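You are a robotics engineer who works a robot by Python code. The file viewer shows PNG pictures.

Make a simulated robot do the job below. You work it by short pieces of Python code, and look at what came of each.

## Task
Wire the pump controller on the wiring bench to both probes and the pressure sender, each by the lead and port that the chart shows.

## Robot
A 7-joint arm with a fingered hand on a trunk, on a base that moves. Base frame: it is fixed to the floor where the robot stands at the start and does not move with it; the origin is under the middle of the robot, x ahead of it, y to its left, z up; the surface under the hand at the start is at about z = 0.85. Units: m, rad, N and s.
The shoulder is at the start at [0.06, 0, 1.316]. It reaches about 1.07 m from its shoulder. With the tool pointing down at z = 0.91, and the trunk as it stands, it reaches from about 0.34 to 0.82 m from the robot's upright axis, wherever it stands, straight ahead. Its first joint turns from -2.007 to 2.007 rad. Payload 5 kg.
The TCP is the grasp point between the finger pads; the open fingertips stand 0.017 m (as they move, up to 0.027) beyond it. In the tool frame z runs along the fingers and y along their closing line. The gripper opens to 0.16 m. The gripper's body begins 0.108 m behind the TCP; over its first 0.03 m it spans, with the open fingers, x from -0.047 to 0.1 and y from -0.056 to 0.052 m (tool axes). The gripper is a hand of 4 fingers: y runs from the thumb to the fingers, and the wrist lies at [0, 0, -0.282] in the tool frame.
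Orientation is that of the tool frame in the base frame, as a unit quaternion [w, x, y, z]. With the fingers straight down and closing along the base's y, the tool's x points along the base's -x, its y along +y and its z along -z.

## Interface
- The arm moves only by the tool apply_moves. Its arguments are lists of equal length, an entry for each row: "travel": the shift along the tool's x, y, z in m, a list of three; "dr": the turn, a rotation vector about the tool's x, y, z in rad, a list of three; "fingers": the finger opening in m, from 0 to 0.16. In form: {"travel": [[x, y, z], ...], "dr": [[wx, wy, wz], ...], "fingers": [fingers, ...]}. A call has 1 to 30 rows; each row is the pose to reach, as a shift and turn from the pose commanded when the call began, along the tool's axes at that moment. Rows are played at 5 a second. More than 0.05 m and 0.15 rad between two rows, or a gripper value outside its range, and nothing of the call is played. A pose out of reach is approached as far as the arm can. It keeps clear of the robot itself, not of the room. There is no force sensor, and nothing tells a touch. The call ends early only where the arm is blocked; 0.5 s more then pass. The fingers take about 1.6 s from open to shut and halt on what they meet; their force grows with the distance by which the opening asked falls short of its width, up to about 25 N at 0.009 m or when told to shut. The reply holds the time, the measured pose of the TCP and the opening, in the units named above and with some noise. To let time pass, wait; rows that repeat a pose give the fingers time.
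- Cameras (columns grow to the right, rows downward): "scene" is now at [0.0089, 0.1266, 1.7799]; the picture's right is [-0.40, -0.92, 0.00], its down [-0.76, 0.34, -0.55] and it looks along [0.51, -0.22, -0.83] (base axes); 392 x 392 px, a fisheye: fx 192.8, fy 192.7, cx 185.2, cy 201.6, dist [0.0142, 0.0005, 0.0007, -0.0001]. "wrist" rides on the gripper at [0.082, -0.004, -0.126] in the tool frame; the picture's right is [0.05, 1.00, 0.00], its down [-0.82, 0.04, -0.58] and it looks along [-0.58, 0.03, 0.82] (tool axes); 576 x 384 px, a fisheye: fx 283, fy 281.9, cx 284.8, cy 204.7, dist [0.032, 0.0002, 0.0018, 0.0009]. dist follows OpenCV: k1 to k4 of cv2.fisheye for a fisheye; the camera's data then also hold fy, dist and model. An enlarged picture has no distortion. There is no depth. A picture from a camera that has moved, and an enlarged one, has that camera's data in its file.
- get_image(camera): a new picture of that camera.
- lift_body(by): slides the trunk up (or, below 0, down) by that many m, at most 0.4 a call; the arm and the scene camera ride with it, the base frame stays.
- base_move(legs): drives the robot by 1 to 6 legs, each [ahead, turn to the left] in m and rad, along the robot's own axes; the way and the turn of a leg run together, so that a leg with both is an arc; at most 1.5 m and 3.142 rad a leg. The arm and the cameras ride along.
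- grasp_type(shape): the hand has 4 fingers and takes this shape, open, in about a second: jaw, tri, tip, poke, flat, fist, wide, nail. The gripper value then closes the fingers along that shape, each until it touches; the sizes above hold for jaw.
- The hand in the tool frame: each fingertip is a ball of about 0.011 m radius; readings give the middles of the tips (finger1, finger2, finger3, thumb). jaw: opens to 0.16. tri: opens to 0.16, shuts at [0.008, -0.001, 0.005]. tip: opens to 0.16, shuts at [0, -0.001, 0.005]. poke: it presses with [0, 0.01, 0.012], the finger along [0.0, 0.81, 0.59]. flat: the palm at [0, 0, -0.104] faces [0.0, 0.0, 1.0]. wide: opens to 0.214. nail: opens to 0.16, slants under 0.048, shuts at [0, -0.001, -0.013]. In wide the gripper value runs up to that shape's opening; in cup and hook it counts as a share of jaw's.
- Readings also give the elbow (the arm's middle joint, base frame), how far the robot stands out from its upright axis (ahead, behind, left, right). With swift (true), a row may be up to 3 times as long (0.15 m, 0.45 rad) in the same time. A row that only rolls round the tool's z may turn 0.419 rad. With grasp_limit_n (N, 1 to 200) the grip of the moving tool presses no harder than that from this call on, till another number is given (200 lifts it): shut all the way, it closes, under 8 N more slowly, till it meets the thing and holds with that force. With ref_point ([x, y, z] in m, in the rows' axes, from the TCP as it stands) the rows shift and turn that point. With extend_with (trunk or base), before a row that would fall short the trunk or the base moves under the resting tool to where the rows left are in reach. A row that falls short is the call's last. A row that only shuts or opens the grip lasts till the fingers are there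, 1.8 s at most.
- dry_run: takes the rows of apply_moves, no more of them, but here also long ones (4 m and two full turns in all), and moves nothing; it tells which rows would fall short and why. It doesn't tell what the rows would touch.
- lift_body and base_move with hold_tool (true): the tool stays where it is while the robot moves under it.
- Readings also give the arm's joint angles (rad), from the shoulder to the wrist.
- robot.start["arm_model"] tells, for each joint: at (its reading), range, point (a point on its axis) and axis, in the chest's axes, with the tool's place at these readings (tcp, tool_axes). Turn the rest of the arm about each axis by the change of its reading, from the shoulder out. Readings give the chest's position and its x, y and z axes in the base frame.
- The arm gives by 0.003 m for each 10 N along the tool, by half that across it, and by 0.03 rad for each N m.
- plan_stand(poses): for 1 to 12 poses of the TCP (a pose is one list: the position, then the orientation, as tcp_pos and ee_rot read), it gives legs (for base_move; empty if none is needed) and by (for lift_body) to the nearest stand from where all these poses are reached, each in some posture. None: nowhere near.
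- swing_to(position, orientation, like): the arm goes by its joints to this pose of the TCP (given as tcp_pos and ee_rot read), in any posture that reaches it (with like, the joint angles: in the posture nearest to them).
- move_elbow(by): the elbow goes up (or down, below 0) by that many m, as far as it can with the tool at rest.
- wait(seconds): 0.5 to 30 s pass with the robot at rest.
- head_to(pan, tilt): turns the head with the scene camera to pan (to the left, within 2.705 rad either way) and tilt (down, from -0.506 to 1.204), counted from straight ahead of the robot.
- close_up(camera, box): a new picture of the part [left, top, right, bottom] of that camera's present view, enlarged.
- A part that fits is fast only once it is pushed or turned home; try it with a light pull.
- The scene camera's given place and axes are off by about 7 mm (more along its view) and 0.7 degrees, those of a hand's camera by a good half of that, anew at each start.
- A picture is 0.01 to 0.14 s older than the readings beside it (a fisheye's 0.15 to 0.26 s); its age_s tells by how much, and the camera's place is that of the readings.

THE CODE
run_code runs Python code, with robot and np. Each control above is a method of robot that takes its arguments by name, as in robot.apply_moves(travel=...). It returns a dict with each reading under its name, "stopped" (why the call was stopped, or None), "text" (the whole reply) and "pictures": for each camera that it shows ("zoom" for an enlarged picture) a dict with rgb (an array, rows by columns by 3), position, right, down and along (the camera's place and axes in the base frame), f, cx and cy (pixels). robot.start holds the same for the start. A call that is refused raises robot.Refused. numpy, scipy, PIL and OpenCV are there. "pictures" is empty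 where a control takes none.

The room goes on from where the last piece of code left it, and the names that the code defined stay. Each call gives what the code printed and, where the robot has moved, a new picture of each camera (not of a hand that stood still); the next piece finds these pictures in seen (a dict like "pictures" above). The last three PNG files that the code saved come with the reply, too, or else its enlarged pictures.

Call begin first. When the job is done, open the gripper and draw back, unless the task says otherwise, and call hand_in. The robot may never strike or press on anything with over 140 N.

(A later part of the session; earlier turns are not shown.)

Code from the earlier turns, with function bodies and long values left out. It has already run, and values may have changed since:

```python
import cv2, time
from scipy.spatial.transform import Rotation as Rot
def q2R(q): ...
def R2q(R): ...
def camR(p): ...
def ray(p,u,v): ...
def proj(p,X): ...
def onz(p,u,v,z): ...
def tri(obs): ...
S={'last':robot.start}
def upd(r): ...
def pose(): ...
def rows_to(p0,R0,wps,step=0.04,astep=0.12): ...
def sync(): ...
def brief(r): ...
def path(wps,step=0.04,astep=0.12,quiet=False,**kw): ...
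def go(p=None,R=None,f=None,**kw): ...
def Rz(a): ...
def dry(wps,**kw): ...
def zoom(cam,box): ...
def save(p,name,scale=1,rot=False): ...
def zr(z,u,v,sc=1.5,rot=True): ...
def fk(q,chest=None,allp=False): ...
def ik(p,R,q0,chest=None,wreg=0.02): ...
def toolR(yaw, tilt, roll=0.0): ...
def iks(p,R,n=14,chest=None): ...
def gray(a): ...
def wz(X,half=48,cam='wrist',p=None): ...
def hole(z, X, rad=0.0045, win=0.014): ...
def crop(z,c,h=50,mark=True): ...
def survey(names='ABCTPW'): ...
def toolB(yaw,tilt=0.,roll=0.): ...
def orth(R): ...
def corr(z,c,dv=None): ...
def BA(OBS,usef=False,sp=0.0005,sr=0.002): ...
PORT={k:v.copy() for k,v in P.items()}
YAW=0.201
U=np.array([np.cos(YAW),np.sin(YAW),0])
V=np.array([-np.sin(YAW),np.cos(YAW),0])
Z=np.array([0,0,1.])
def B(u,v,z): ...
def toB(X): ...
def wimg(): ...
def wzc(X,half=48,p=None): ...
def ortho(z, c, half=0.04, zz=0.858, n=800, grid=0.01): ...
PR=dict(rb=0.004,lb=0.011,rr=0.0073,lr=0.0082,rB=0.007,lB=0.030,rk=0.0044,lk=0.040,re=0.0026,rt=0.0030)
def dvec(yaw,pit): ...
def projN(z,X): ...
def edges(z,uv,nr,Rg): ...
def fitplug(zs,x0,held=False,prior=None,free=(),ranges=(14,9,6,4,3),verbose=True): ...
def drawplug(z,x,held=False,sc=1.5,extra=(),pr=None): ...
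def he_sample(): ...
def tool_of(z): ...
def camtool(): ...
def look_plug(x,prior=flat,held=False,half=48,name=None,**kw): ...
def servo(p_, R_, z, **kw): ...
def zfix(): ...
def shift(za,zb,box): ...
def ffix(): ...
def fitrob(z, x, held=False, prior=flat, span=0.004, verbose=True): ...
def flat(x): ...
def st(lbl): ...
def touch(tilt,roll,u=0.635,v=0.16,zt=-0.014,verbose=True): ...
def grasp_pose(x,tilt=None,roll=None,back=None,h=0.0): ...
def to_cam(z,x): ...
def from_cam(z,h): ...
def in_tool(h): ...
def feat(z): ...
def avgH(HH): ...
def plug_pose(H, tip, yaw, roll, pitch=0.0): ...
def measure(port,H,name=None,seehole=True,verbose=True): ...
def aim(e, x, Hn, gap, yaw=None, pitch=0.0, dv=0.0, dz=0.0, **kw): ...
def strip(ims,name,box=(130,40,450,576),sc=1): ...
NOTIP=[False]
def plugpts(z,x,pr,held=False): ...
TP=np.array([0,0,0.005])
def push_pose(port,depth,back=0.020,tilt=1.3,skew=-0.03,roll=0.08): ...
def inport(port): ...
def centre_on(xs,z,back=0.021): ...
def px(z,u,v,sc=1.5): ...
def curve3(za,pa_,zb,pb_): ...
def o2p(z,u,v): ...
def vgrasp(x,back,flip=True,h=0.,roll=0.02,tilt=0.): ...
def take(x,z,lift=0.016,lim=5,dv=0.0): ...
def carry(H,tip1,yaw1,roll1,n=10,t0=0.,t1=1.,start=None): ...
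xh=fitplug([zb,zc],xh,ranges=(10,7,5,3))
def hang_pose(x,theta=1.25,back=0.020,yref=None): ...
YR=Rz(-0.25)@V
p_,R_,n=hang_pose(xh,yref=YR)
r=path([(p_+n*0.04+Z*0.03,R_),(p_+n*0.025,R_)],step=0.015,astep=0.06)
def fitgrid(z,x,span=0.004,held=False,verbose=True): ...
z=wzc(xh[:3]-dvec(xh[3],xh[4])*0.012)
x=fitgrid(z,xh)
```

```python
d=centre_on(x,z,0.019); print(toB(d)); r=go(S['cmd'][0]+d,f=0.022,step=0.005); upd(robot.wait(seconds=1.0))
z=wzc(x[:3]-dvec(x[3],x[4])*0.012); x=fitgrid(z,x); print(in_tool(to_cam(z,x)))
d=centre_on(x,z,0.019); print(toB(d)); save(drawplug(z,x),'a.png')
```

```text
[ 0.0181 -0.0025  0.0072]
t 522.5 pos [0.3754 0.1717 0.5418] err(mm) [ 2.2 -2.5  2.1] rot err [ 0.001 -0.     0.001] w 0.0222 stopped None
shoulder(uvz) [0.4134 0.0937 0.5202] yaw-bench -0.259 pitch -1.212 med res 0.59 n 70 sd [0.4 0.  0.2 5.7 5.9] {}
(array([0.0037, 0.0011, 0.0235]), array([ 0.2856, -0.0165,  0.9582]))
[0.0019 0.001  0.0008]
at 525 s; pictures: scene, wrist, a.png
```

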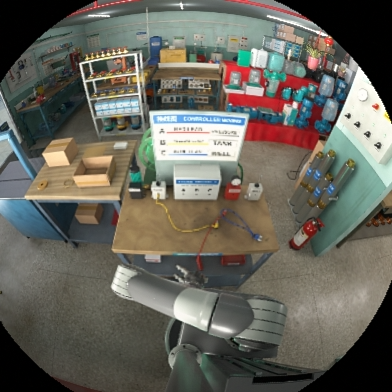

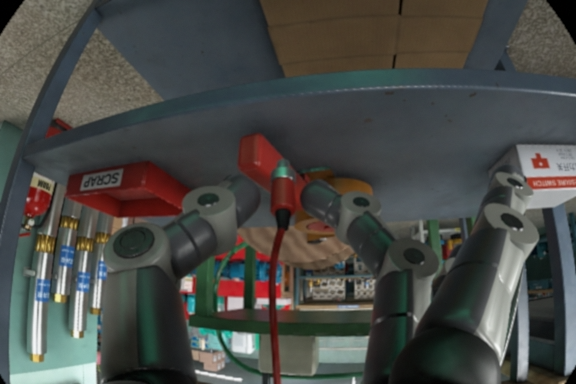

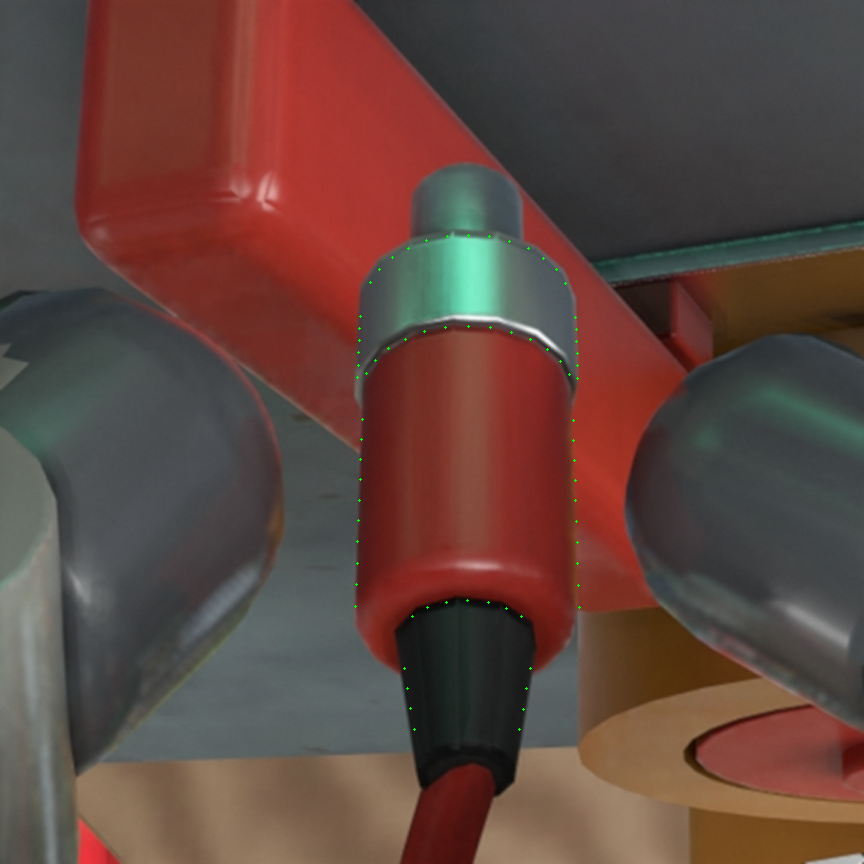

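```python
r=go(S['cmd'][0]+d*1.05,step=0.005,quiet=True); upd(robot.wait(seconds=0.6))
z=wzc(x[:3]-dvec(x[3],x[4])*0.012); x=fitgrid(z,x); H=to_cam(z,x); s,dd=in_tool(H); print('axis at pinch',s-dd*((s-TP)@dd)-TP,'back',(s-TP)@dd)
ims=[zfix()]
r=go(f=0.0,grasp_limit_n=8,quiet=True)
def inhand(H,name=None,verbose=True):
    z=feat(zfix()); x=fitplug([z],from_cam(z,H),held=True,ranges=(10,6,4,3),verbose=False); H=to_cam(z,x); s,dd=in_tool(H)
    if verbose: print('t',S['last']['time_s'],'axis off pinch mm',np.round((s-dd*((s-TP)@dd)-TP)*1000,1),'back %.1f'%(((s-TP)@dd)*1000),'d',np.round(dd,3),'w',S['last']['width'])
    if name: save(drawplug(z,x,True),name)
    return H,z,x
for i in range(2):
    r=upd(robot.wait(seconds=1.5)); H,z,x=inhand(H); ims.append(drawplug(z,x,True,sc=1))
print(r['fingertips']); strip(ims,'a.png',box=(60,0,516,576))
```

```text
shoulder(uvz) [0.4134 0.0948 0.5194] yaw-bench -0.225 pitch -1.222 med res 0.56 n 70 sd [0.4 0.  0.2 6.3 5.8] {}
axis at pinch [ 0.0016 -0.0003 -0.0005] back 0.019415879330290813
t 533.2 axis off pinch mm [ 3.3  0.5 -0.9] back 17.5 d [ 0.284 -0.044  0.958] w 0.0115
t 534.7 axis off pinch mm [ 3.2  0.5 -0.9] back 17.5 d [ 0.285 -0.044  0.958] w 0.0115
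[[0.0294, 0.0942, 0.0042], [-0.0003, 0.0153, 0.0064], [-0.0302, 0.095, 0.0043], [0.0, -0.0169, 0.0031]]
at 535 s; pictures: scene, wrist, a.png
```

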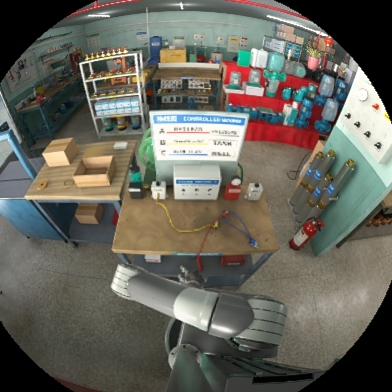

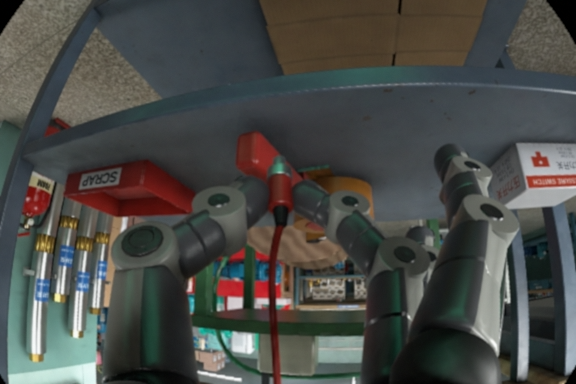

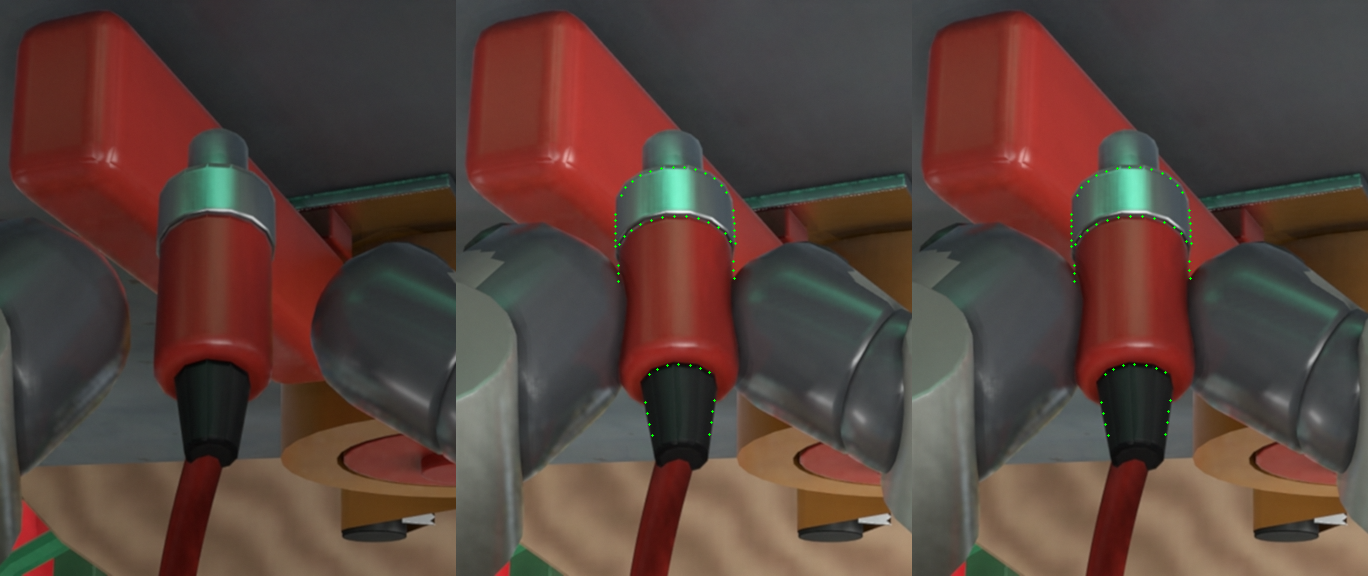

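```python
r=go(f=0.020,quiet=True); Rc=S['cmd'][1]
r=go(S['cmd'][0]+Rc@np.array([0.0022,0.0,-0.002]),quiet=True); upd(robot.wait(seconds=1.5))
z=wzc(x[:3]-dvec(x[3],x[4])*0.012); x=fitgrid(z,x); H=to_cam(z,x); s,dd=in_tool(H); print('axis at pinch',s-dd*((s-TP)@dd)-TP,'back',(s-TP)@dd)
ims=[zfix()]
r=go(f=0.0,grasp_limit_n=8,quiet=True)
for i in range(2):
    r=upd(robot.wait(seconds=1.0)); H,z,x=inhand(H); ims.append(drawplug(z,x,True,sc=1))
print(r['fingertips']); strip(ims,'a.png',box=(60,0,516,576))
```

```text
shoulder(uvz) [0.4117 0.0948 0.5192] yaw-bench -0.223 pitch -1.232 med res 0.74 n 71 sd [0.4 0.  0.2 6.7 6.7] {}
axis at pinch [ 0.0002 -0.0004 -0.0001] back 0.020651752470291523
t 540.7 axis off pinch mm [ 1.6 -0.1 -0.5] back 18.8 d [ 0.29  -0.034  0.956] w 0.0122
t 541.7 axis off pinch mm [ 1.7 -0.1 -0.5] back 18.7 d [ 0.289 -0.034  0.957] w 0.0122
[[0.0306, 0.0939, 0.0041], [0.0001, 0.014, 0.006], [-0.0302, 0.0937, 0.0041], [-0.0003, -0.0179, 0.0032]]
at 542 s; pictures: scene, wrist, a.png
```

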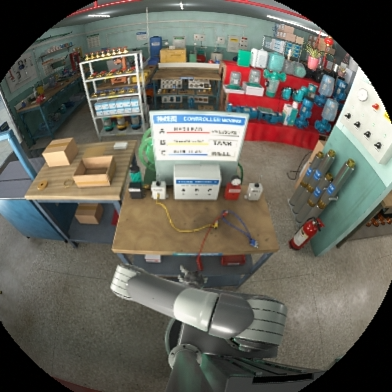

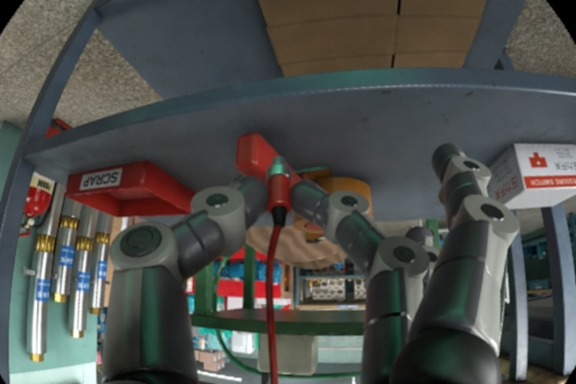

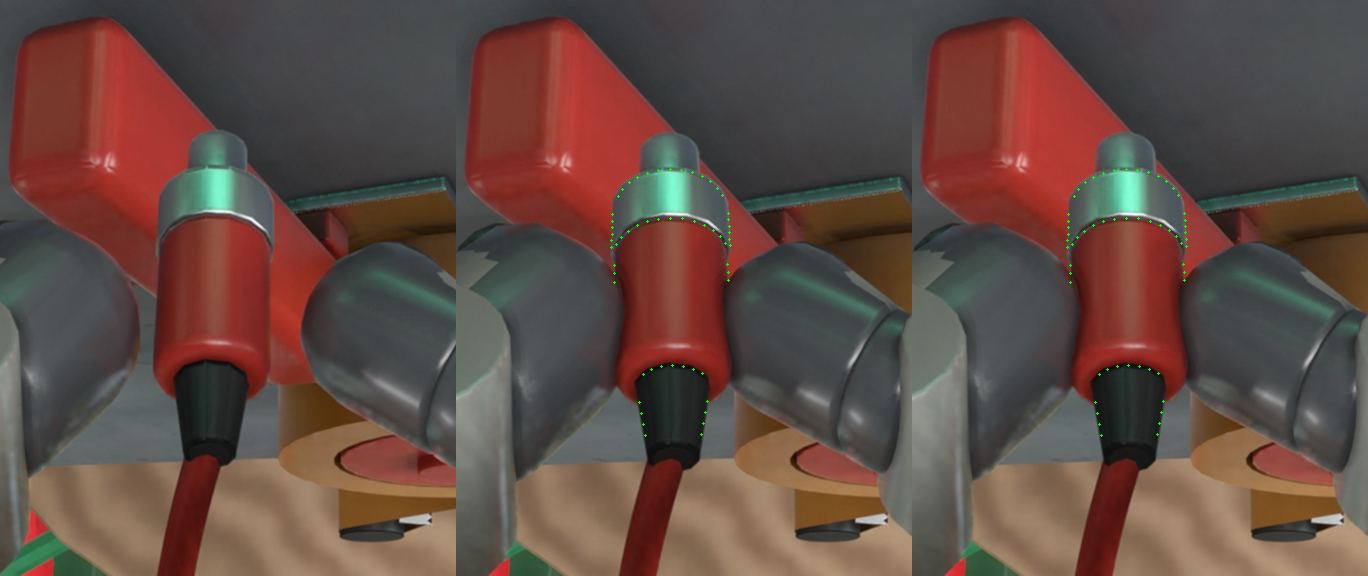

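```python
NOTIP[0]=False
wps=[(B(0.36,0.12,0.58),toolB(YAW-0.27,0.58)),(B(0.335,0.24,0.67),toolB(YAW-0.35,0.35))]
print(dry(wps))
r=path(wps,step=0.02,astep=0.06); 
r=upd(robot.lift_body(by=0.10,hold_tool=True)); brief(r)
wps=[(B(0.335,0.28,0.82),toolB(YAW-0.2,0.1)),(B(0.335,0.28,0.98),toolB(YAW-0.2,0.0))]
print(dry(wps))
r=path(wps,step=0.025,astep=0.07); upd(robot.wait(seconds=0.5)); print(r['joint angles'],r['elbow'])
H,z,x=inhand(H,'a.png'); save(zoom('scene',[140,195,270,325]),'b.png',2)
```

```text
every row is in reach
fingertips at the last pose, as now bent (base frame): [[0.27, 0.398, 0.658], [0.287, 0.314, 0.666], [0.326, 0.389, 0.678], [0.281, 0.283, 0.669]]
t 544.3 pos [0.2811 0.3011 0.6711] err(mm) [ 0.8 -1.   1.1] rot err [-0.005 -0.002  0.002] w 0.0122 stopped None
t 546.4 pos [0.282  0.3013 0.6706] err(mm) [ 1.7 -0.8  0.6] rot err [-0.001 -0.001  0.003] w 0.0122 stopped None
every row is in reach
fingertips at the last pose, as now bent (base frame): [[0.244, 0.435, 0.977], [0.274, 0.355, 0.975], [0.304, 0.435, 0.977], [0.274, 0.323, 0.978]]
t 550.0 pos [0.273  0.3403 0.9811] err(mm) [ 0.6 -0.9  1.1] rot err [-0.002 -0.002 -0.001] w 0.0122 stopped None
[-1.15, 0.546, -0.15, 2.262, 0.126, 0.4, -0.862] [0.1613, 0.2114, 1.617]
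t 550.5 axis off pinch mm [ 0.8 -0.  -0.3] back 20.0 d [ 0.331 -0.036  0.943] w 0.0122
at 553 s; pictures: scene, wrist, a.png, b.png
```

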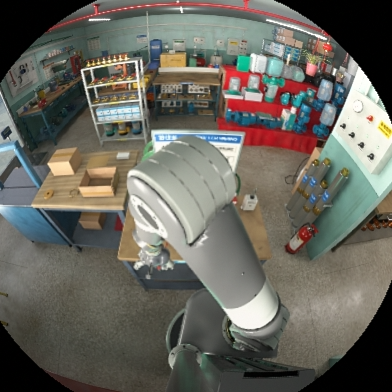

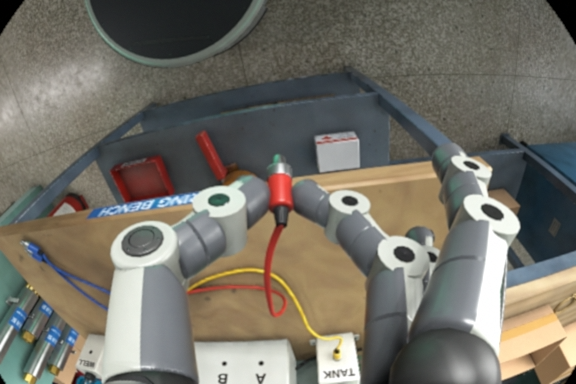

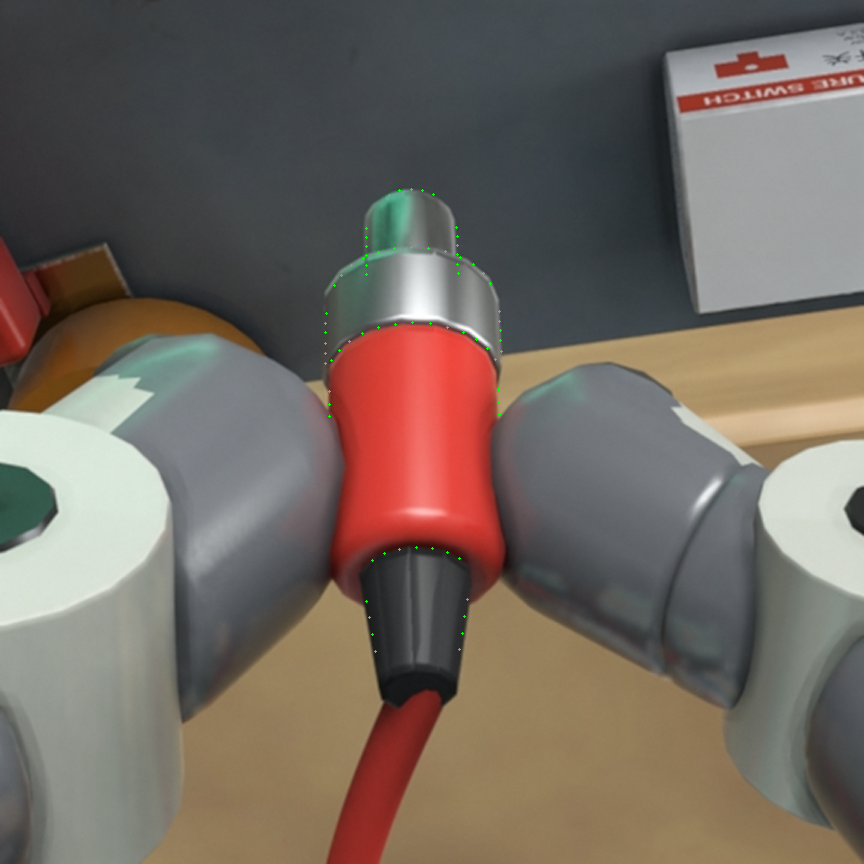

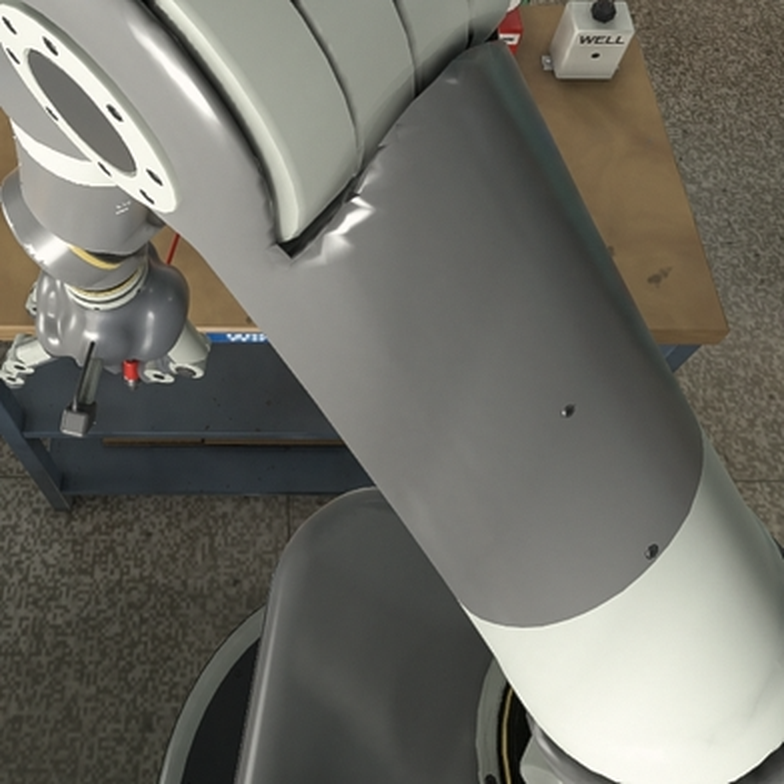

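```python
wps=[(B(0.42,0.26,1.02),toolR(YAW+np.pi-0.6,0.0)),(B(0.48,0.23,1.03),toolR(YAW+1.57,0.1)),(B(0.54,0.21,1.02),toolR(YAW+0.6,0.5)),(B(0.60,0.19,1.0),toolR(YAW,0.9))]
print(dry(wps))
r=path(wps[:2],step=0.02,astep=0.10); upd(robot.wait(seconds=0.5)); save(wimg(),'a.png')
r=path(wps[2:],step=0.02,astep=0.10); upd(robot.wait(seconds=0.5)); print(r['joint angles'],r['elbow'])
H,z,x=inhand(H); save(zoom('scene',[140,195,270,325]),'b.png',2)
```

```text
every row is in reach
fingertips at the last pose, as now bent (base frame): [[0.592, 0.218, 1.022], [0.559, 0.292, 0.998], [0.555, 0.21, 0.975], [0.551, 0.323, 0.999]]
t 556.2 pos [0.4256 0.3209 1.0314] err(mm) [ 1.2 -0.3  1.4] rot err [ 0.001 -0.003 -0.   ] w 0.0106 stopped None
t 560.9 pos [0.5519 0.3049 1.0031] err(mm) [ 1.9 -1.1  3.1] rot err [ 0.004  0.    -0.001] w 0.0106 stopped None
[-1.688, 1.203, -0.979, 2.269, 2.855, 0.627, -0.403] [0.0483, 0.3702, 1.4258]
t 561.4 axis off pinch mm [-2.1  0.5  0.9] back 22.2 d [ 0.365 -0.067  0.928] w 0.0106
at 561 s; pictures: scene, wrist, a.png, b.png
```

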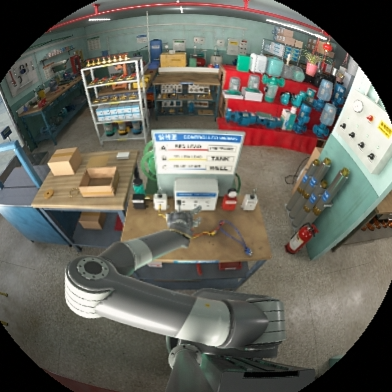

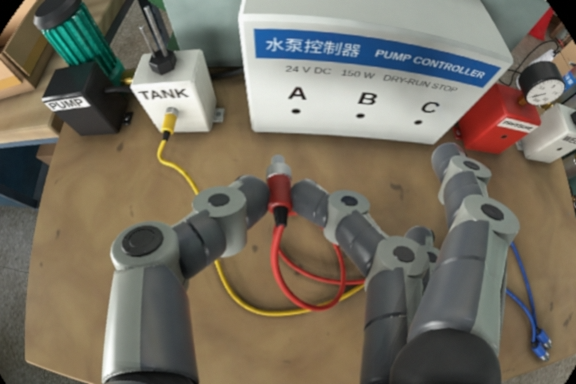

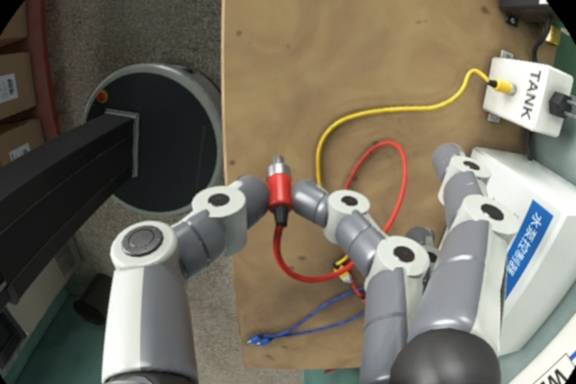

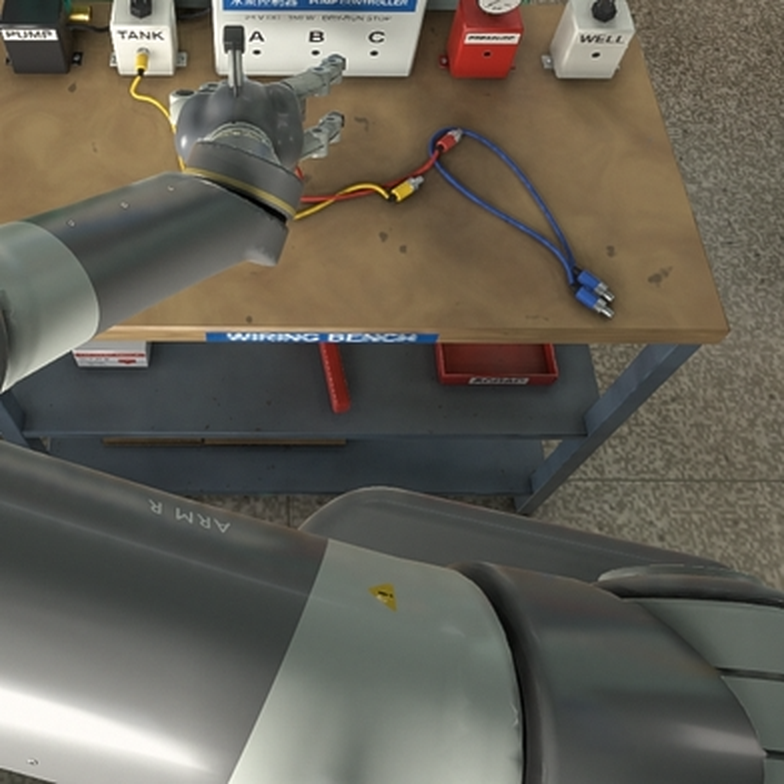

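```python
wps=carry(H,PORT['A']-U*0.018+Z*0.002,YAW-0.02,0.10,n=8); t=dry([wps[3],wps[-1],(wps[-1][0]+U*0.035,wps[-1][1])]); print(t)
if t.startswith('every'):
    r=path(wps,step=0.02,astep=0.10); r=upd(robot.wait(seconds=0.5)); print(r['joint angles'],r['elbow'])
    e,x,H,z=measure('A',H,'a.png'); H,z,x=inhand(H)
    pt,Rt=tool_of(z); print([np.round(toB(pt+Rt@np.array(ft)),4) for ft in r['fingertips']])
```

```text
would fall short: row 1, 2, 3 (row 1: the arm would meet the robot's body; short by 0.039 m and 0.192 rad; another posture of the arm reaches the last pose; with extend_with the robot looks for a place from which the rows are in reach)
fingertips at the last pose, as now bent (base frame): [[0.688, 0.227, 0.943], [0.671, 0.302, 0.907], [0.668, 0.219, 0.888], [0.665, 0.333, 0.905]]
at 561 s; pictures: scene, wrist
```

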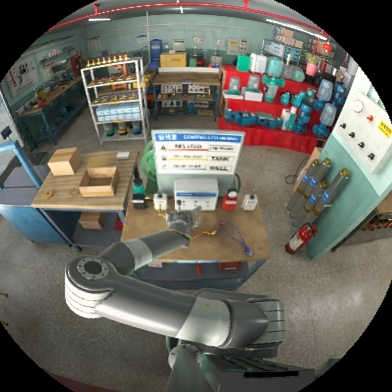

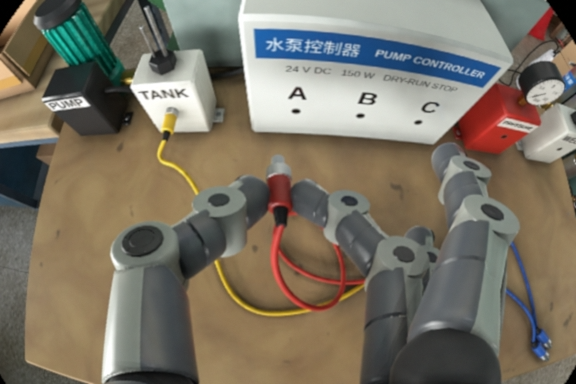

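```python
q=np.array(S['last']['joint angles']); p0,R0=fk(q)
def errq(q7):
    qq=q.copy(); qq[5]=0; qq[6]=q7; return Rot.from_matrix(fk(qq)[1]@R0.T).magnitude()
q7=min(np.linspace(-2,2,201),key=errq); qa=q.copy(); qa[5]=0.0; qa[6]=q7; pa_,Ra_=fk(qa); print(qa,toB(pa_),toB(Ra_[:,2]))
qb=qa.copy(); qb[4]=0.5; qb[6]=qa[6]+(qa[4]-0.5); print(qb,fk(qb)[0]-pa_,Rot.from_matrix(fk(qb)[1]@Ra_.T).magnitude())
r=upd(robot.swing_to(position=pa_.tolist(),orientation=R2q(Ra_),like=qa.tolist())); print(r['time_s'],r['joint angles'],r['stopped'])
H,z,x=inhand(H)
r=upd(robot.swing_to(position=pa_.tolist(),orientation=R2q(Ra_),like=qb.tolist())); print(r['time_s'],r['joint angles'],r['stopped'])
S['cmd']=(pa_,Ra_); brief(r)
H,z,x=inhand(H,'a.png')
wps=carry(H,PORT['A']-U*0.018+Z*0.002,YAW-0.02,0.10,n=8); t=dry([wps[1],wps[3],wps[-1],(wps[-1][0]+U*0.035,wps[-1][1])]); print(t)
```

```text
[-1.691  1.204 -0.979  2.271  2.859  0.    -0.08 ] [0.5485 0.0478 0.9988] [ 0.5965 -0.4982 -0.6293]
[-1.691  1.204 -0.979  2.271  0.5    0.     2.279] [-0.      0.0001 -0.0001] 0.0001828025369609502
563.2 [-1.688, 1.203, -0.981, 2.272, 2.67, 0.005, 0.103] None
t 563.2 axis off pinch mm [-0.4  0.3  0.2] back 20.7 d [ 0.367 -0.065  0.928] w 0.0106
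567.4 [-1.686, 1.201, -0.979, 2.269, 2.67, 0.002, 0.103] None
t 567.4 pos [0.5274 0.1565 0.9977] err(mm) [-0.5  0.1 -1.1] rot err [0.003 0.003 0.001] w 0.0106 stopped None
t 567.4 axis off pinch mm [-0.3  0.3  0.2] back 20.7 d [ 0.366 -0.066  0.928] w 0.0106
would fall short: row 1, 2, 3, 4 (row 1: the arm would meet the robot's body; short by 0.027 m and 0.175 rad; another posture of the arm reaches the last pose; with extend_with the robot looks for a place from which the rows are in reach)
fingertips at the last pose, as now bent (base frame): [[0.688, 0.228, 0.94], [0.671, 0.302, 0.904], [0.668, 0.22, 0.884], [0.664, 0.333, 0.901]]
at 567 s; pictures: scene, wrist, a.png
```

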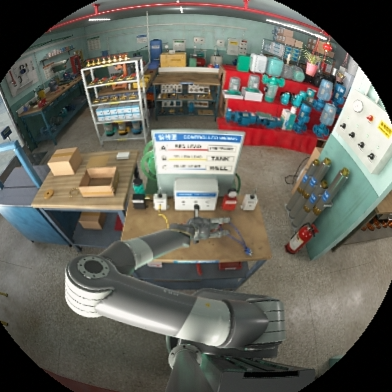

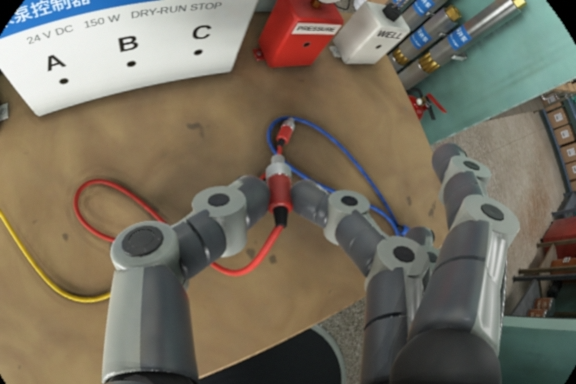

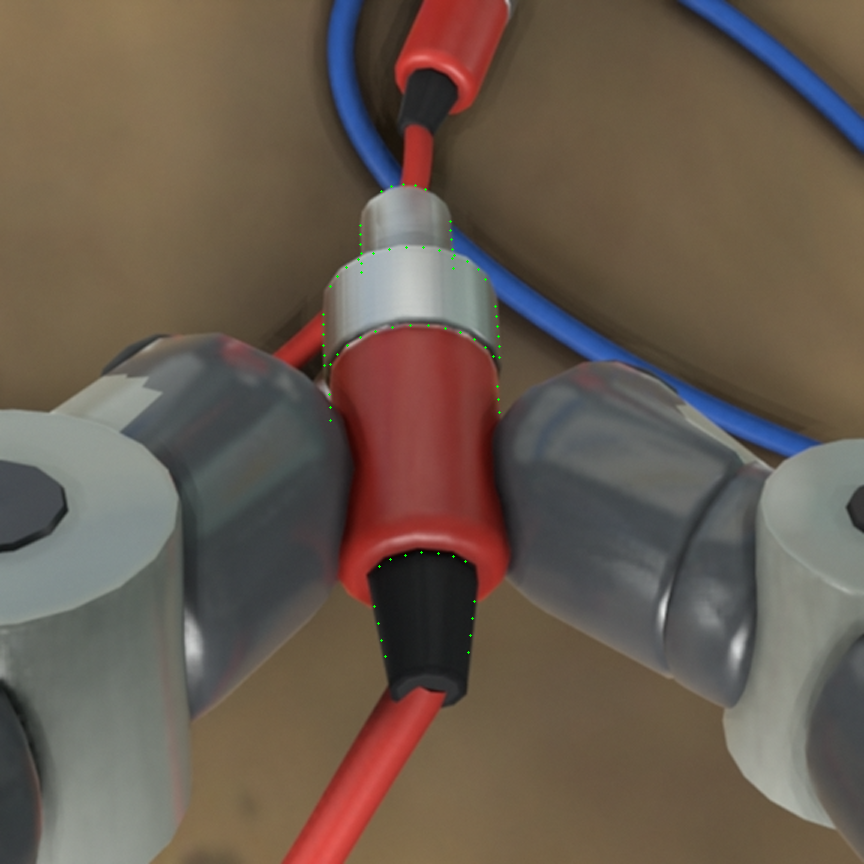

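```python
best=None
for q5 in (0.3,):
    qb=qa.copy(); qb[4]=q5; qb[5]=-0.35; qb[6]=min(np.linspace(1.5,2.9,141),key=lambda v:Rot.from_matrix(fk(np.r_[qb[:6],v])[1]@Ra_.T).magnitude())
    pb_,Rb_=fk(qb); print(qb,toB(pb_),toB(Rb_[:,2]))
print([np.round(toB(fk(np.array(S['last']['joint angles'])*(1-t)+qb*t)[0]),3) for t in np.linspace(0,1,6)])
r=upd(robot.swing_to(position=pb_.tolist(),orientation=R2q(Rb_),like=qb.tolist())); print(r['time_s'],r['joint angles'],r['stopped'])
S['cmd']=(pb_,Rb_); brief(r)
H,z,x=inhand(H)
wps=carry(H,PORT['A']-U*0.018+Z*0.002,YAW-0.02,0.10,n=8); t=dry([wps[1],wps[3],wps[-1],(wps[-1][0]+U*0.035,wps[-1][1])]); print(t)
```

```text
[-1.691  1.204 -0.979  2.271  0.3   -0.35   2.66 ] [0.5995 0.1138 1.0153] [ 0.7778 -0.2647 -0.57  ]
[array([0.55 , 0.048, 0.999]), array([0.551, 0.036, 1.01 ]), array([0.563, 0.034, 1.026]), array([0.582, 0.049, 1.037]), array([0.598, 0.078, 1.035]), array([0.6  , 0.114, 1.015])]
Traceback (most recent call last):
  File "code94", line 7, in <module>
    r=upd(robot.swing_to(position=pb_.tolist(),orientation=R2q(Rb_),like=qb.tolist())); print(r['time_s'],r['joint angles'],r['stopped'])
          ~~~~~~~~~~~~~~^^^^^^^^^^^^^^^^^^^^^^^^^^^^^^^^^^^^^^^^^^^^^^^^^^^^^^^^^^^^^
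Refused: it found no way there; nothing moved
at 567 s; pictures: scene, wrist
```

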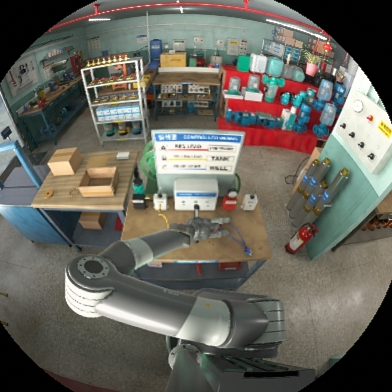

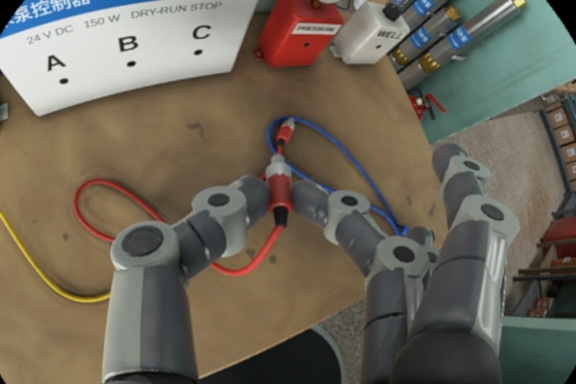

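```python
q=np.array(S['last']['joint angles']); p0,R0=fk(q); pc,Rc=S['cmd']; Q=[]
for q5,q6 in [(2.67,-0.12),(2.67,-0.25),(2.6,-0.35)]+[(a,-0.35) for a in np.linspace(2.4,0.4,11)]:
    qq=q.copy(); qq[4]=q5; qq[5]=q6; qq[6]=min(np.linspace(-1,2.9,391),key=lambda v:Rot.from_matrix(fk(np.r_[qq[:6],v])[1]@R0.T).magnitude()); Q.append(qq)
wps=[fk(qq) for qq in Q]
for qq,(p_,R_) in zip(Q,wps): print(np.round(qq[4:],2),np.round(toB(p_),3),np.round(toB(p_+R_@np.array([-0.03,0.095,0.004])),3),np.round(toB(R_[:,2]),2))
print(dry(wps))
```

```text
[ 2.67 -0.12  0.16] [0.541 0.023 1.012] [ 0.481 -0.055  1.026] [ 0.56 -0.58 -0.58]
[ 2.67 -0.25  0.23] [ 0.531 -0.001  1.03 ] [ 0.465 -0.074  1.049] [ 0.53 -0.67 -0.52]
[ 2.6  -0.35  0.35] [ 0.527 -0.017  1.049] [ 0.458 -0.086  1.072] [ 0.52 -0.73 -0.45]
[ 2.4  -0.35  0.55] [ 0.541 -0.013  1.058] [ 0.473 -0.083  1.079] [ 0.56 -0.71 -0.42]
[ 2.2  -0.35  0.75] [ 0.554 -0.005  1.065] [ 0.489 -0.079  1.083] [ 0.61 -0.69 -0.4 ]
[ 2.   -0.35  0.95] [0.567 0.004 1.07 ] [ 0.505 -0.073  1.085] [ 0.66 -0.65 -0.38]
[ 1.8  -0.35  1.15] [0.579 0.016 1.072] [ 0.521 -0.064  1.084] [ 0.7  -0.61 -0.37]
[ 1.6  -0.35  1.35] [0.589 0.029 1.072] [ 0.536 -0.055  1.081] [ 0.74 -0.56 -0.37]
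[ 1.4  -0.35  1.55] [0.598 0.043 1.069] [ 0.548 -0.043  1.075] [ 0.77 -0.51 -0.38]
[ 1.2  -0.35  1.75] [0.604 0.058 1.063] [ 0.559 -0.031  1.066] [ 0.79 -0.46 -0.4 ]
[ 1.   -0.35  1.95] [0.608 0.072 1.055] [ 0.567 -0.019  1.055] [ 0.8  -0.41 -0.43]
[ 0.8  -0.35  2.15] [0.609 0.086 1.046] [ 0.571 -0.006  1.043] [ 0.81 -0.36 -0.46]
[ 0.6  -0.35  2.35] [0.608 0.098 1.035] [0.572 0.005 1.029] [ 0.8  -0.32 -0.5 ]
[ 0.4  -0.35  2.55] [0.604 0.109 1.022] [0.57  0.015 1.014] [ 0.79 -0.28 -0.55]
every row is in reach
fingertips at the last pose, as now bent (base frame): [[0.589, 0.139, 1.063], [0.575, 0.212, 1.022], [0.555, 0.13, 1.014], [0.573, 0.243, 1.017]]
at 567 s; pictures: scene, wrist
```

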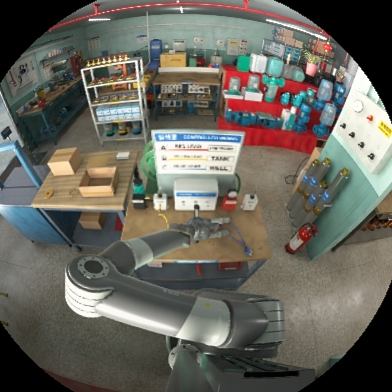

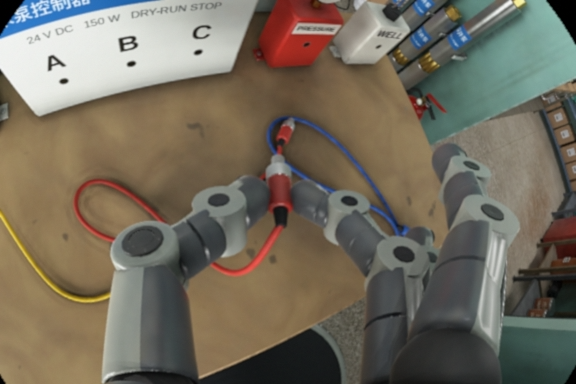

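```python
r=path(wps,step=0.03,astep=0.10); print(r['joint angles'],r['elbow'])
wps=carry(H,PORT['A']-U*0.018+Z*0.002,YAW-0.02,0.10,n=8); t=dry([wps[1],wps[3],wps[-1],(wps[-1][0]+U*0.035,wps[-1][1])]); print(t)
if t.startswith('every'):
    r=path(wps,step=0.02,astep=0.10); r=upd(robot.wait(seconds=0.5)); print(r['joint angles'],r['elbow'])
    e,x,H,z=measure('A',H,'a.png'); H,z,x=inhand(H)
    pt,Rt=tool_of(z); print([np.round(toB(pt+Rt@np.array(ft)),4) for ft in r['fingertips']])
```

```text
t 571.1 pos [0.5679 0.2268 1.0216] err(mm) [-2.1 -0.2 -0.7] rot err [-0.004 -0.005 -0.   ] w 0.0106 stopped None
[-1.843, 1.463, -1.162, 2.274, 2.538, 0.38, 0.225] [-0.0116, 0.3814, 1.3261]
would fall short: row 1, 2, 3, 4 (row 1: the arm would meet the robot's body; short by 0.038 m and 0.209 rad; another posture of the arm reaches the last pose; with extend_with the robot looks for a place from which the rows are in reach)
fingertips at the last pose, as now bent (base frame): [[0.688, 0.228, 0.94], [0.671, 0.302, 0.904], [0.668, 0.22, 0.884], [0.664, 0.333, 0.902]]
at 571 s; pictures: scene, wrist
```

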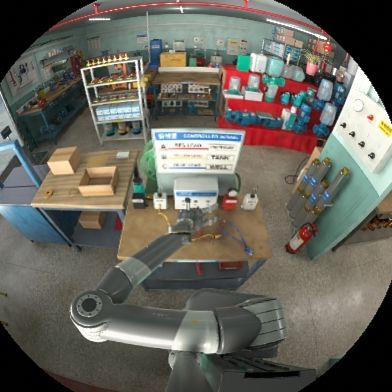

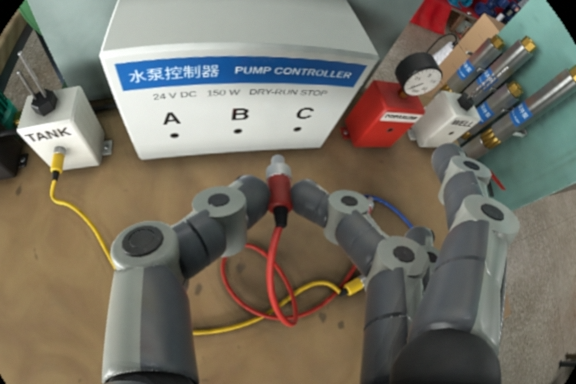

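```python
pA,RA=plug_pose(H,PORT['A']-U*0.018+Z*0.002,YAW-0.02,0.10)
C=B(0.57,0.08,1.04)
cands={}
for y1_,t1_ in [(-1.3,0.85),(-1.3,0.6),(-1.5,1.0),(-1.1,1.1)]:
    cands[(y1_,t1_)]=[(C,toolR(YAW-0.7,0.9)),(C,toolR(YAW+y1_,t1_)),(C,toolR(YAW+y1_+0.2,1.45)),(C+V*0.05,toolR(YAW-0.3,1.5)),(pA+Z*0.05-U*0.04,RA),(pA,RA),(pA+U*0.035,RA)]
cands['down']=[(C,toolR(YAW,0.3)),(C,toolR(YAW-0.9,0.3)),(C,toolR(YAW-1.3,0.8)),(C,toolR(YAW-1.1,1.4)),(pA+Z*0.05-U*0.04,RA),(pA,RA),(pA+U*0.035,RA)]
for k,w in cands.items(): print(k,dry(w).split('\n')[0])
```

```text
(-1.3, 0.85) every row is in reach
(-1.3, 0.6) every row is in reach
(-1.5, 1.0) every row is in reach
(-1.1, 1.1) every row is in reach
down every row is in reach
at 571 s; pictures: scene, wrist
```

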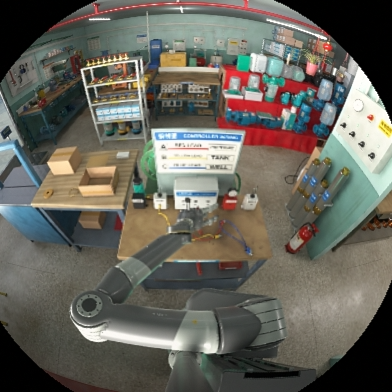

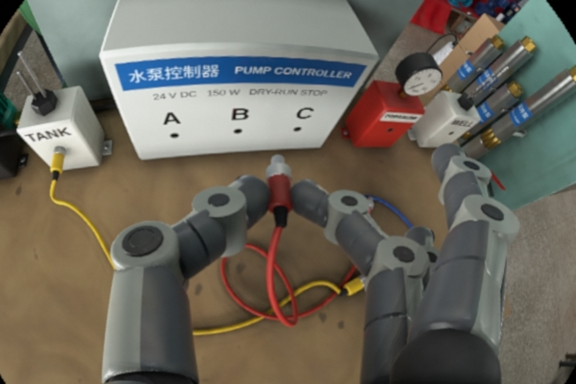

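```python
w=cands[(-1.1,1.1)]
r=path(w[:2],step=0.03,astep=0.12); print(r['joint angles'])
r=path(w[2:5],step=0.03,astep=0.12); print(r['joint angles'],r['elbow'])
upd(robot.wait(seconds=0.5)); H,z,x=inhand(H,'a.png')
pA,RA=plug_pose(H,PORT['A']-U*0.018+Z*0.002,YAW-0.02,0.10); print(dry([(pA,RA),(pA+U*0.035,RA)]))
save(zoom('scene',[140,185,270,315]),'b.png',2)
```

```text
t 573.6 pos [0.5417 0.192  1.0398] err(mm) [-0.9 -0.2 -0.2] rot err [0.004 0.001 0.003] w 0.0106 stopped None
[-1.408, 1.03, -0.653, 1.88, 2.705, -0.974, 1.119]
t 577.0 pos [0.5913 0.3003 0.9541] err(mm) [ 1.2 -1.  -0.2] rot err [-0.002 -0.005 -0.002] w 0.0106 stopped None
[-1.487, 1.304, -0.653, 2.089, 1.051, -0.887, 2.272] [0.1161, 0.3759, 1.3723]
t 577.9 axis off pinch mm [-4.8  0.7  1.9] back 24.5 d [ 0.362 -0.073  0.929] w 0.0106
every row is in reach
fingertips at the last pose, as now bent (base frame): [[0.684, 0.228, 0.945], [0.667, 0.302, 0.908], [0.663, 0.22, 0.889], [0.661, 0.333, 0.906]]
at 578 s; pictures: scene, wrist, a.png, b.png
```

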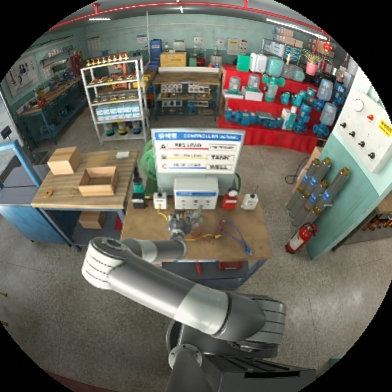

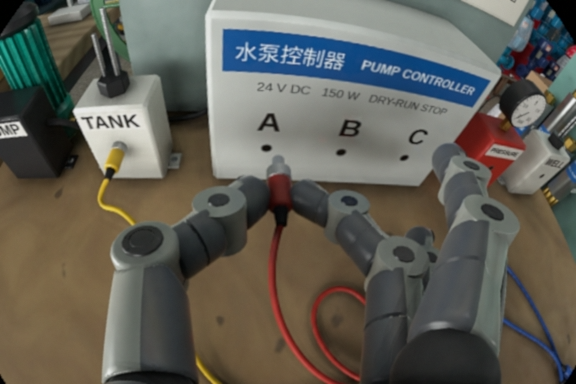

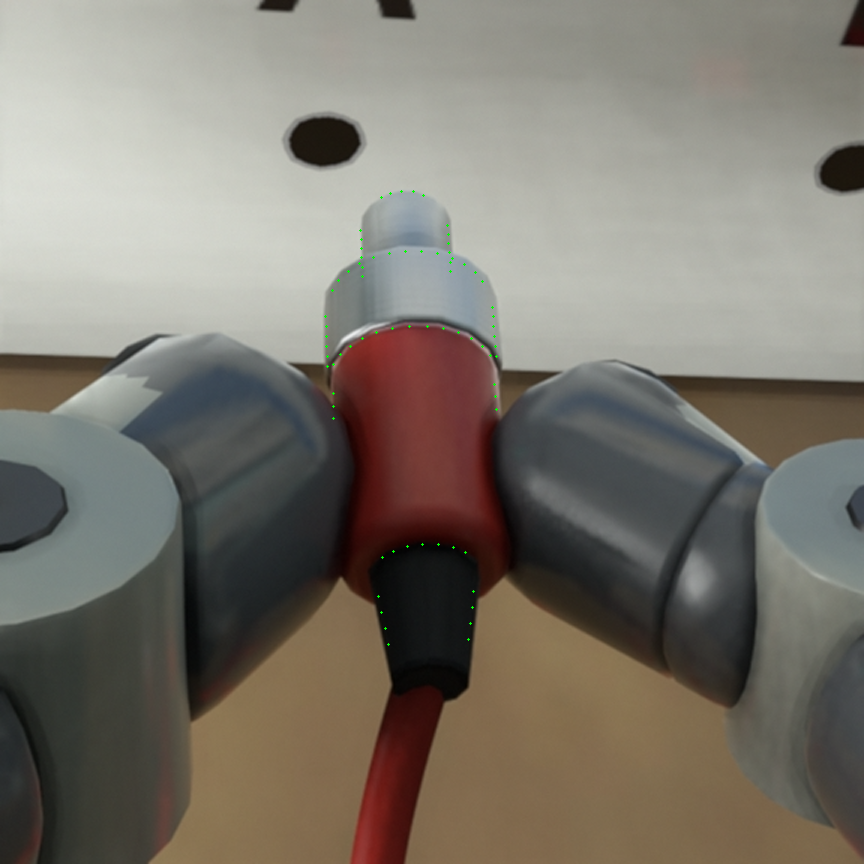

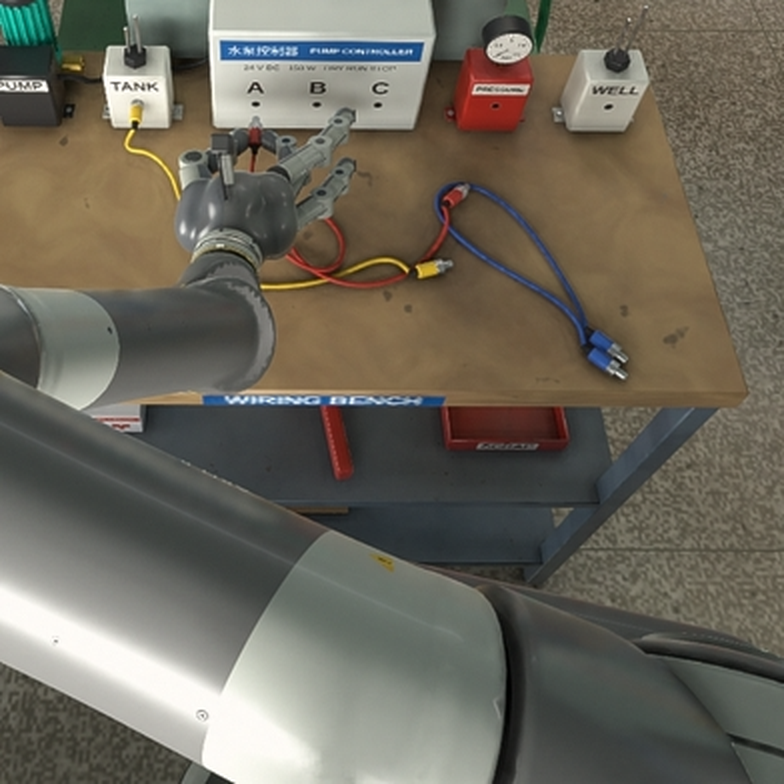

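```python
OFF=[-0.0008]
def pinch_prior(z):
    pt,Rt=tool_of(z); c=pt+Rt@TP
    def f(x):
        d=dvec(x[3],x[4]); n=np.cross(Rt[:,1],d); n/=np.linalg.norm(n)
        return [((x[:3]-c)@n-OFF[0])/0.00003]
    return f
USEP=[True]
def measure(port,H,name=None,seehole=True,verbose=True):
    z=feat(zfix()); x=fitplug([z],from_cam(z,H),held=True,ranges=(8,5,3,3),verbose=False,prior=pinch_prior(z) if USEP[0] else None); Hn=to_cam(z,x)
    X=PORT[port]; sh=np.zeros(3)
    if seehole:
        h=hole(z,X,win=0.005)
        if h is None: print('no hole seen')
        else:
            d=ray(z,*h[0]); Xh=z['position']+d*((X-z['position'])@d); sh=Xh-X
    tip=x[:3]+dvec(x[3],x[4])*0.011; e=toB(tip-X-sh)
    if verbose:
        s,d=in_tool(Hn); print('tip-hole mm (u,v,z)',np.round(e*1000,2),'yaw %.3f pitch %.3f'%(x[3]-YAW,x[4]),'cam shift',np.round(toB(sh)*1000,1),'in tool',np.round(s*1000,1),np.round(d,3),'cmd',toB(S['cmd'][0]))
    if name: save(drawplug(z,x,True,extra=[X+sh,tip]),name)
    return e,x,Hn,z
e,x,H,z=measure('A',H)
pA,RA=plug_pose(H,PORT['A']-U*0.018,YAW-0.02,0.12)
r=go(pA,RA,step=0.015,astep=0.08); upd(robot.wait(seconds=0.5))
e,x,H,z=measure('A',H)
r=aim(e,x,H,0.010,yaw=-0.02); e,x,H,z=measure('A',H,'a.png')
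pt,Rt=tool_of(z); print([np.round(toB(pt+Rt@np.array(ft)),4) for ft in r['fingertips']],r['fingertips'])
```

```text
no hole seen
tip-hole mm (u,v,z) [-56.03  -1.02  49.7 ] yaw -0.032 pitch -0.044 cam shift [0. 0. 0.] in tool [ 6.2 -0.7 25.5] [ 0.327 -0.06   0.943] cmd [0.6384 0.1774 0.9543]
t 579.3 pos [0.6285 0.3091 0.9026] err(mm) [-0.  -0.4  0.1] rot err [ 0.003 -0.001 -0.002] w 0.0106 stopped None
no hole seen
tip-hole mm (u,v,z) [-17.21   1.31   0.  ] yaw -0.018 pitch 0.001 cam shift [0. 0. 0.] in tool [ 6.3 -0.8 25.5] [ 0.329 -0.062  0.942] cmd [0.6777 0.1778 0.9025]
no hole seen
tip-hole mm (u,v,z) [-12.43  -1.24  -2.56] yaw -0.030 pitch -0.026 cam shift [0. 0. 0.] in tool [ 5.7 -0.5 25.5] [ 0.303 -0.053  0.952] cmd [0.6849 0.1765 0.9025]
[array([0.6898, 0.086 , 0.9391]), array([0.6875, 0.1611, 0.9007]), array([0.6697, 0.0811, 0.882 ]), array([0.6873, 0.1933, 0.8971])] [[0.0306, 0.0939, 0.0041], [0.0, 0.0152, 0.0057], [-0.0302, 0.0937, 0.0041], [-0.0008, -0.017, 0.003]]
at 581 s; pictures: scene, wrist, a.png
```

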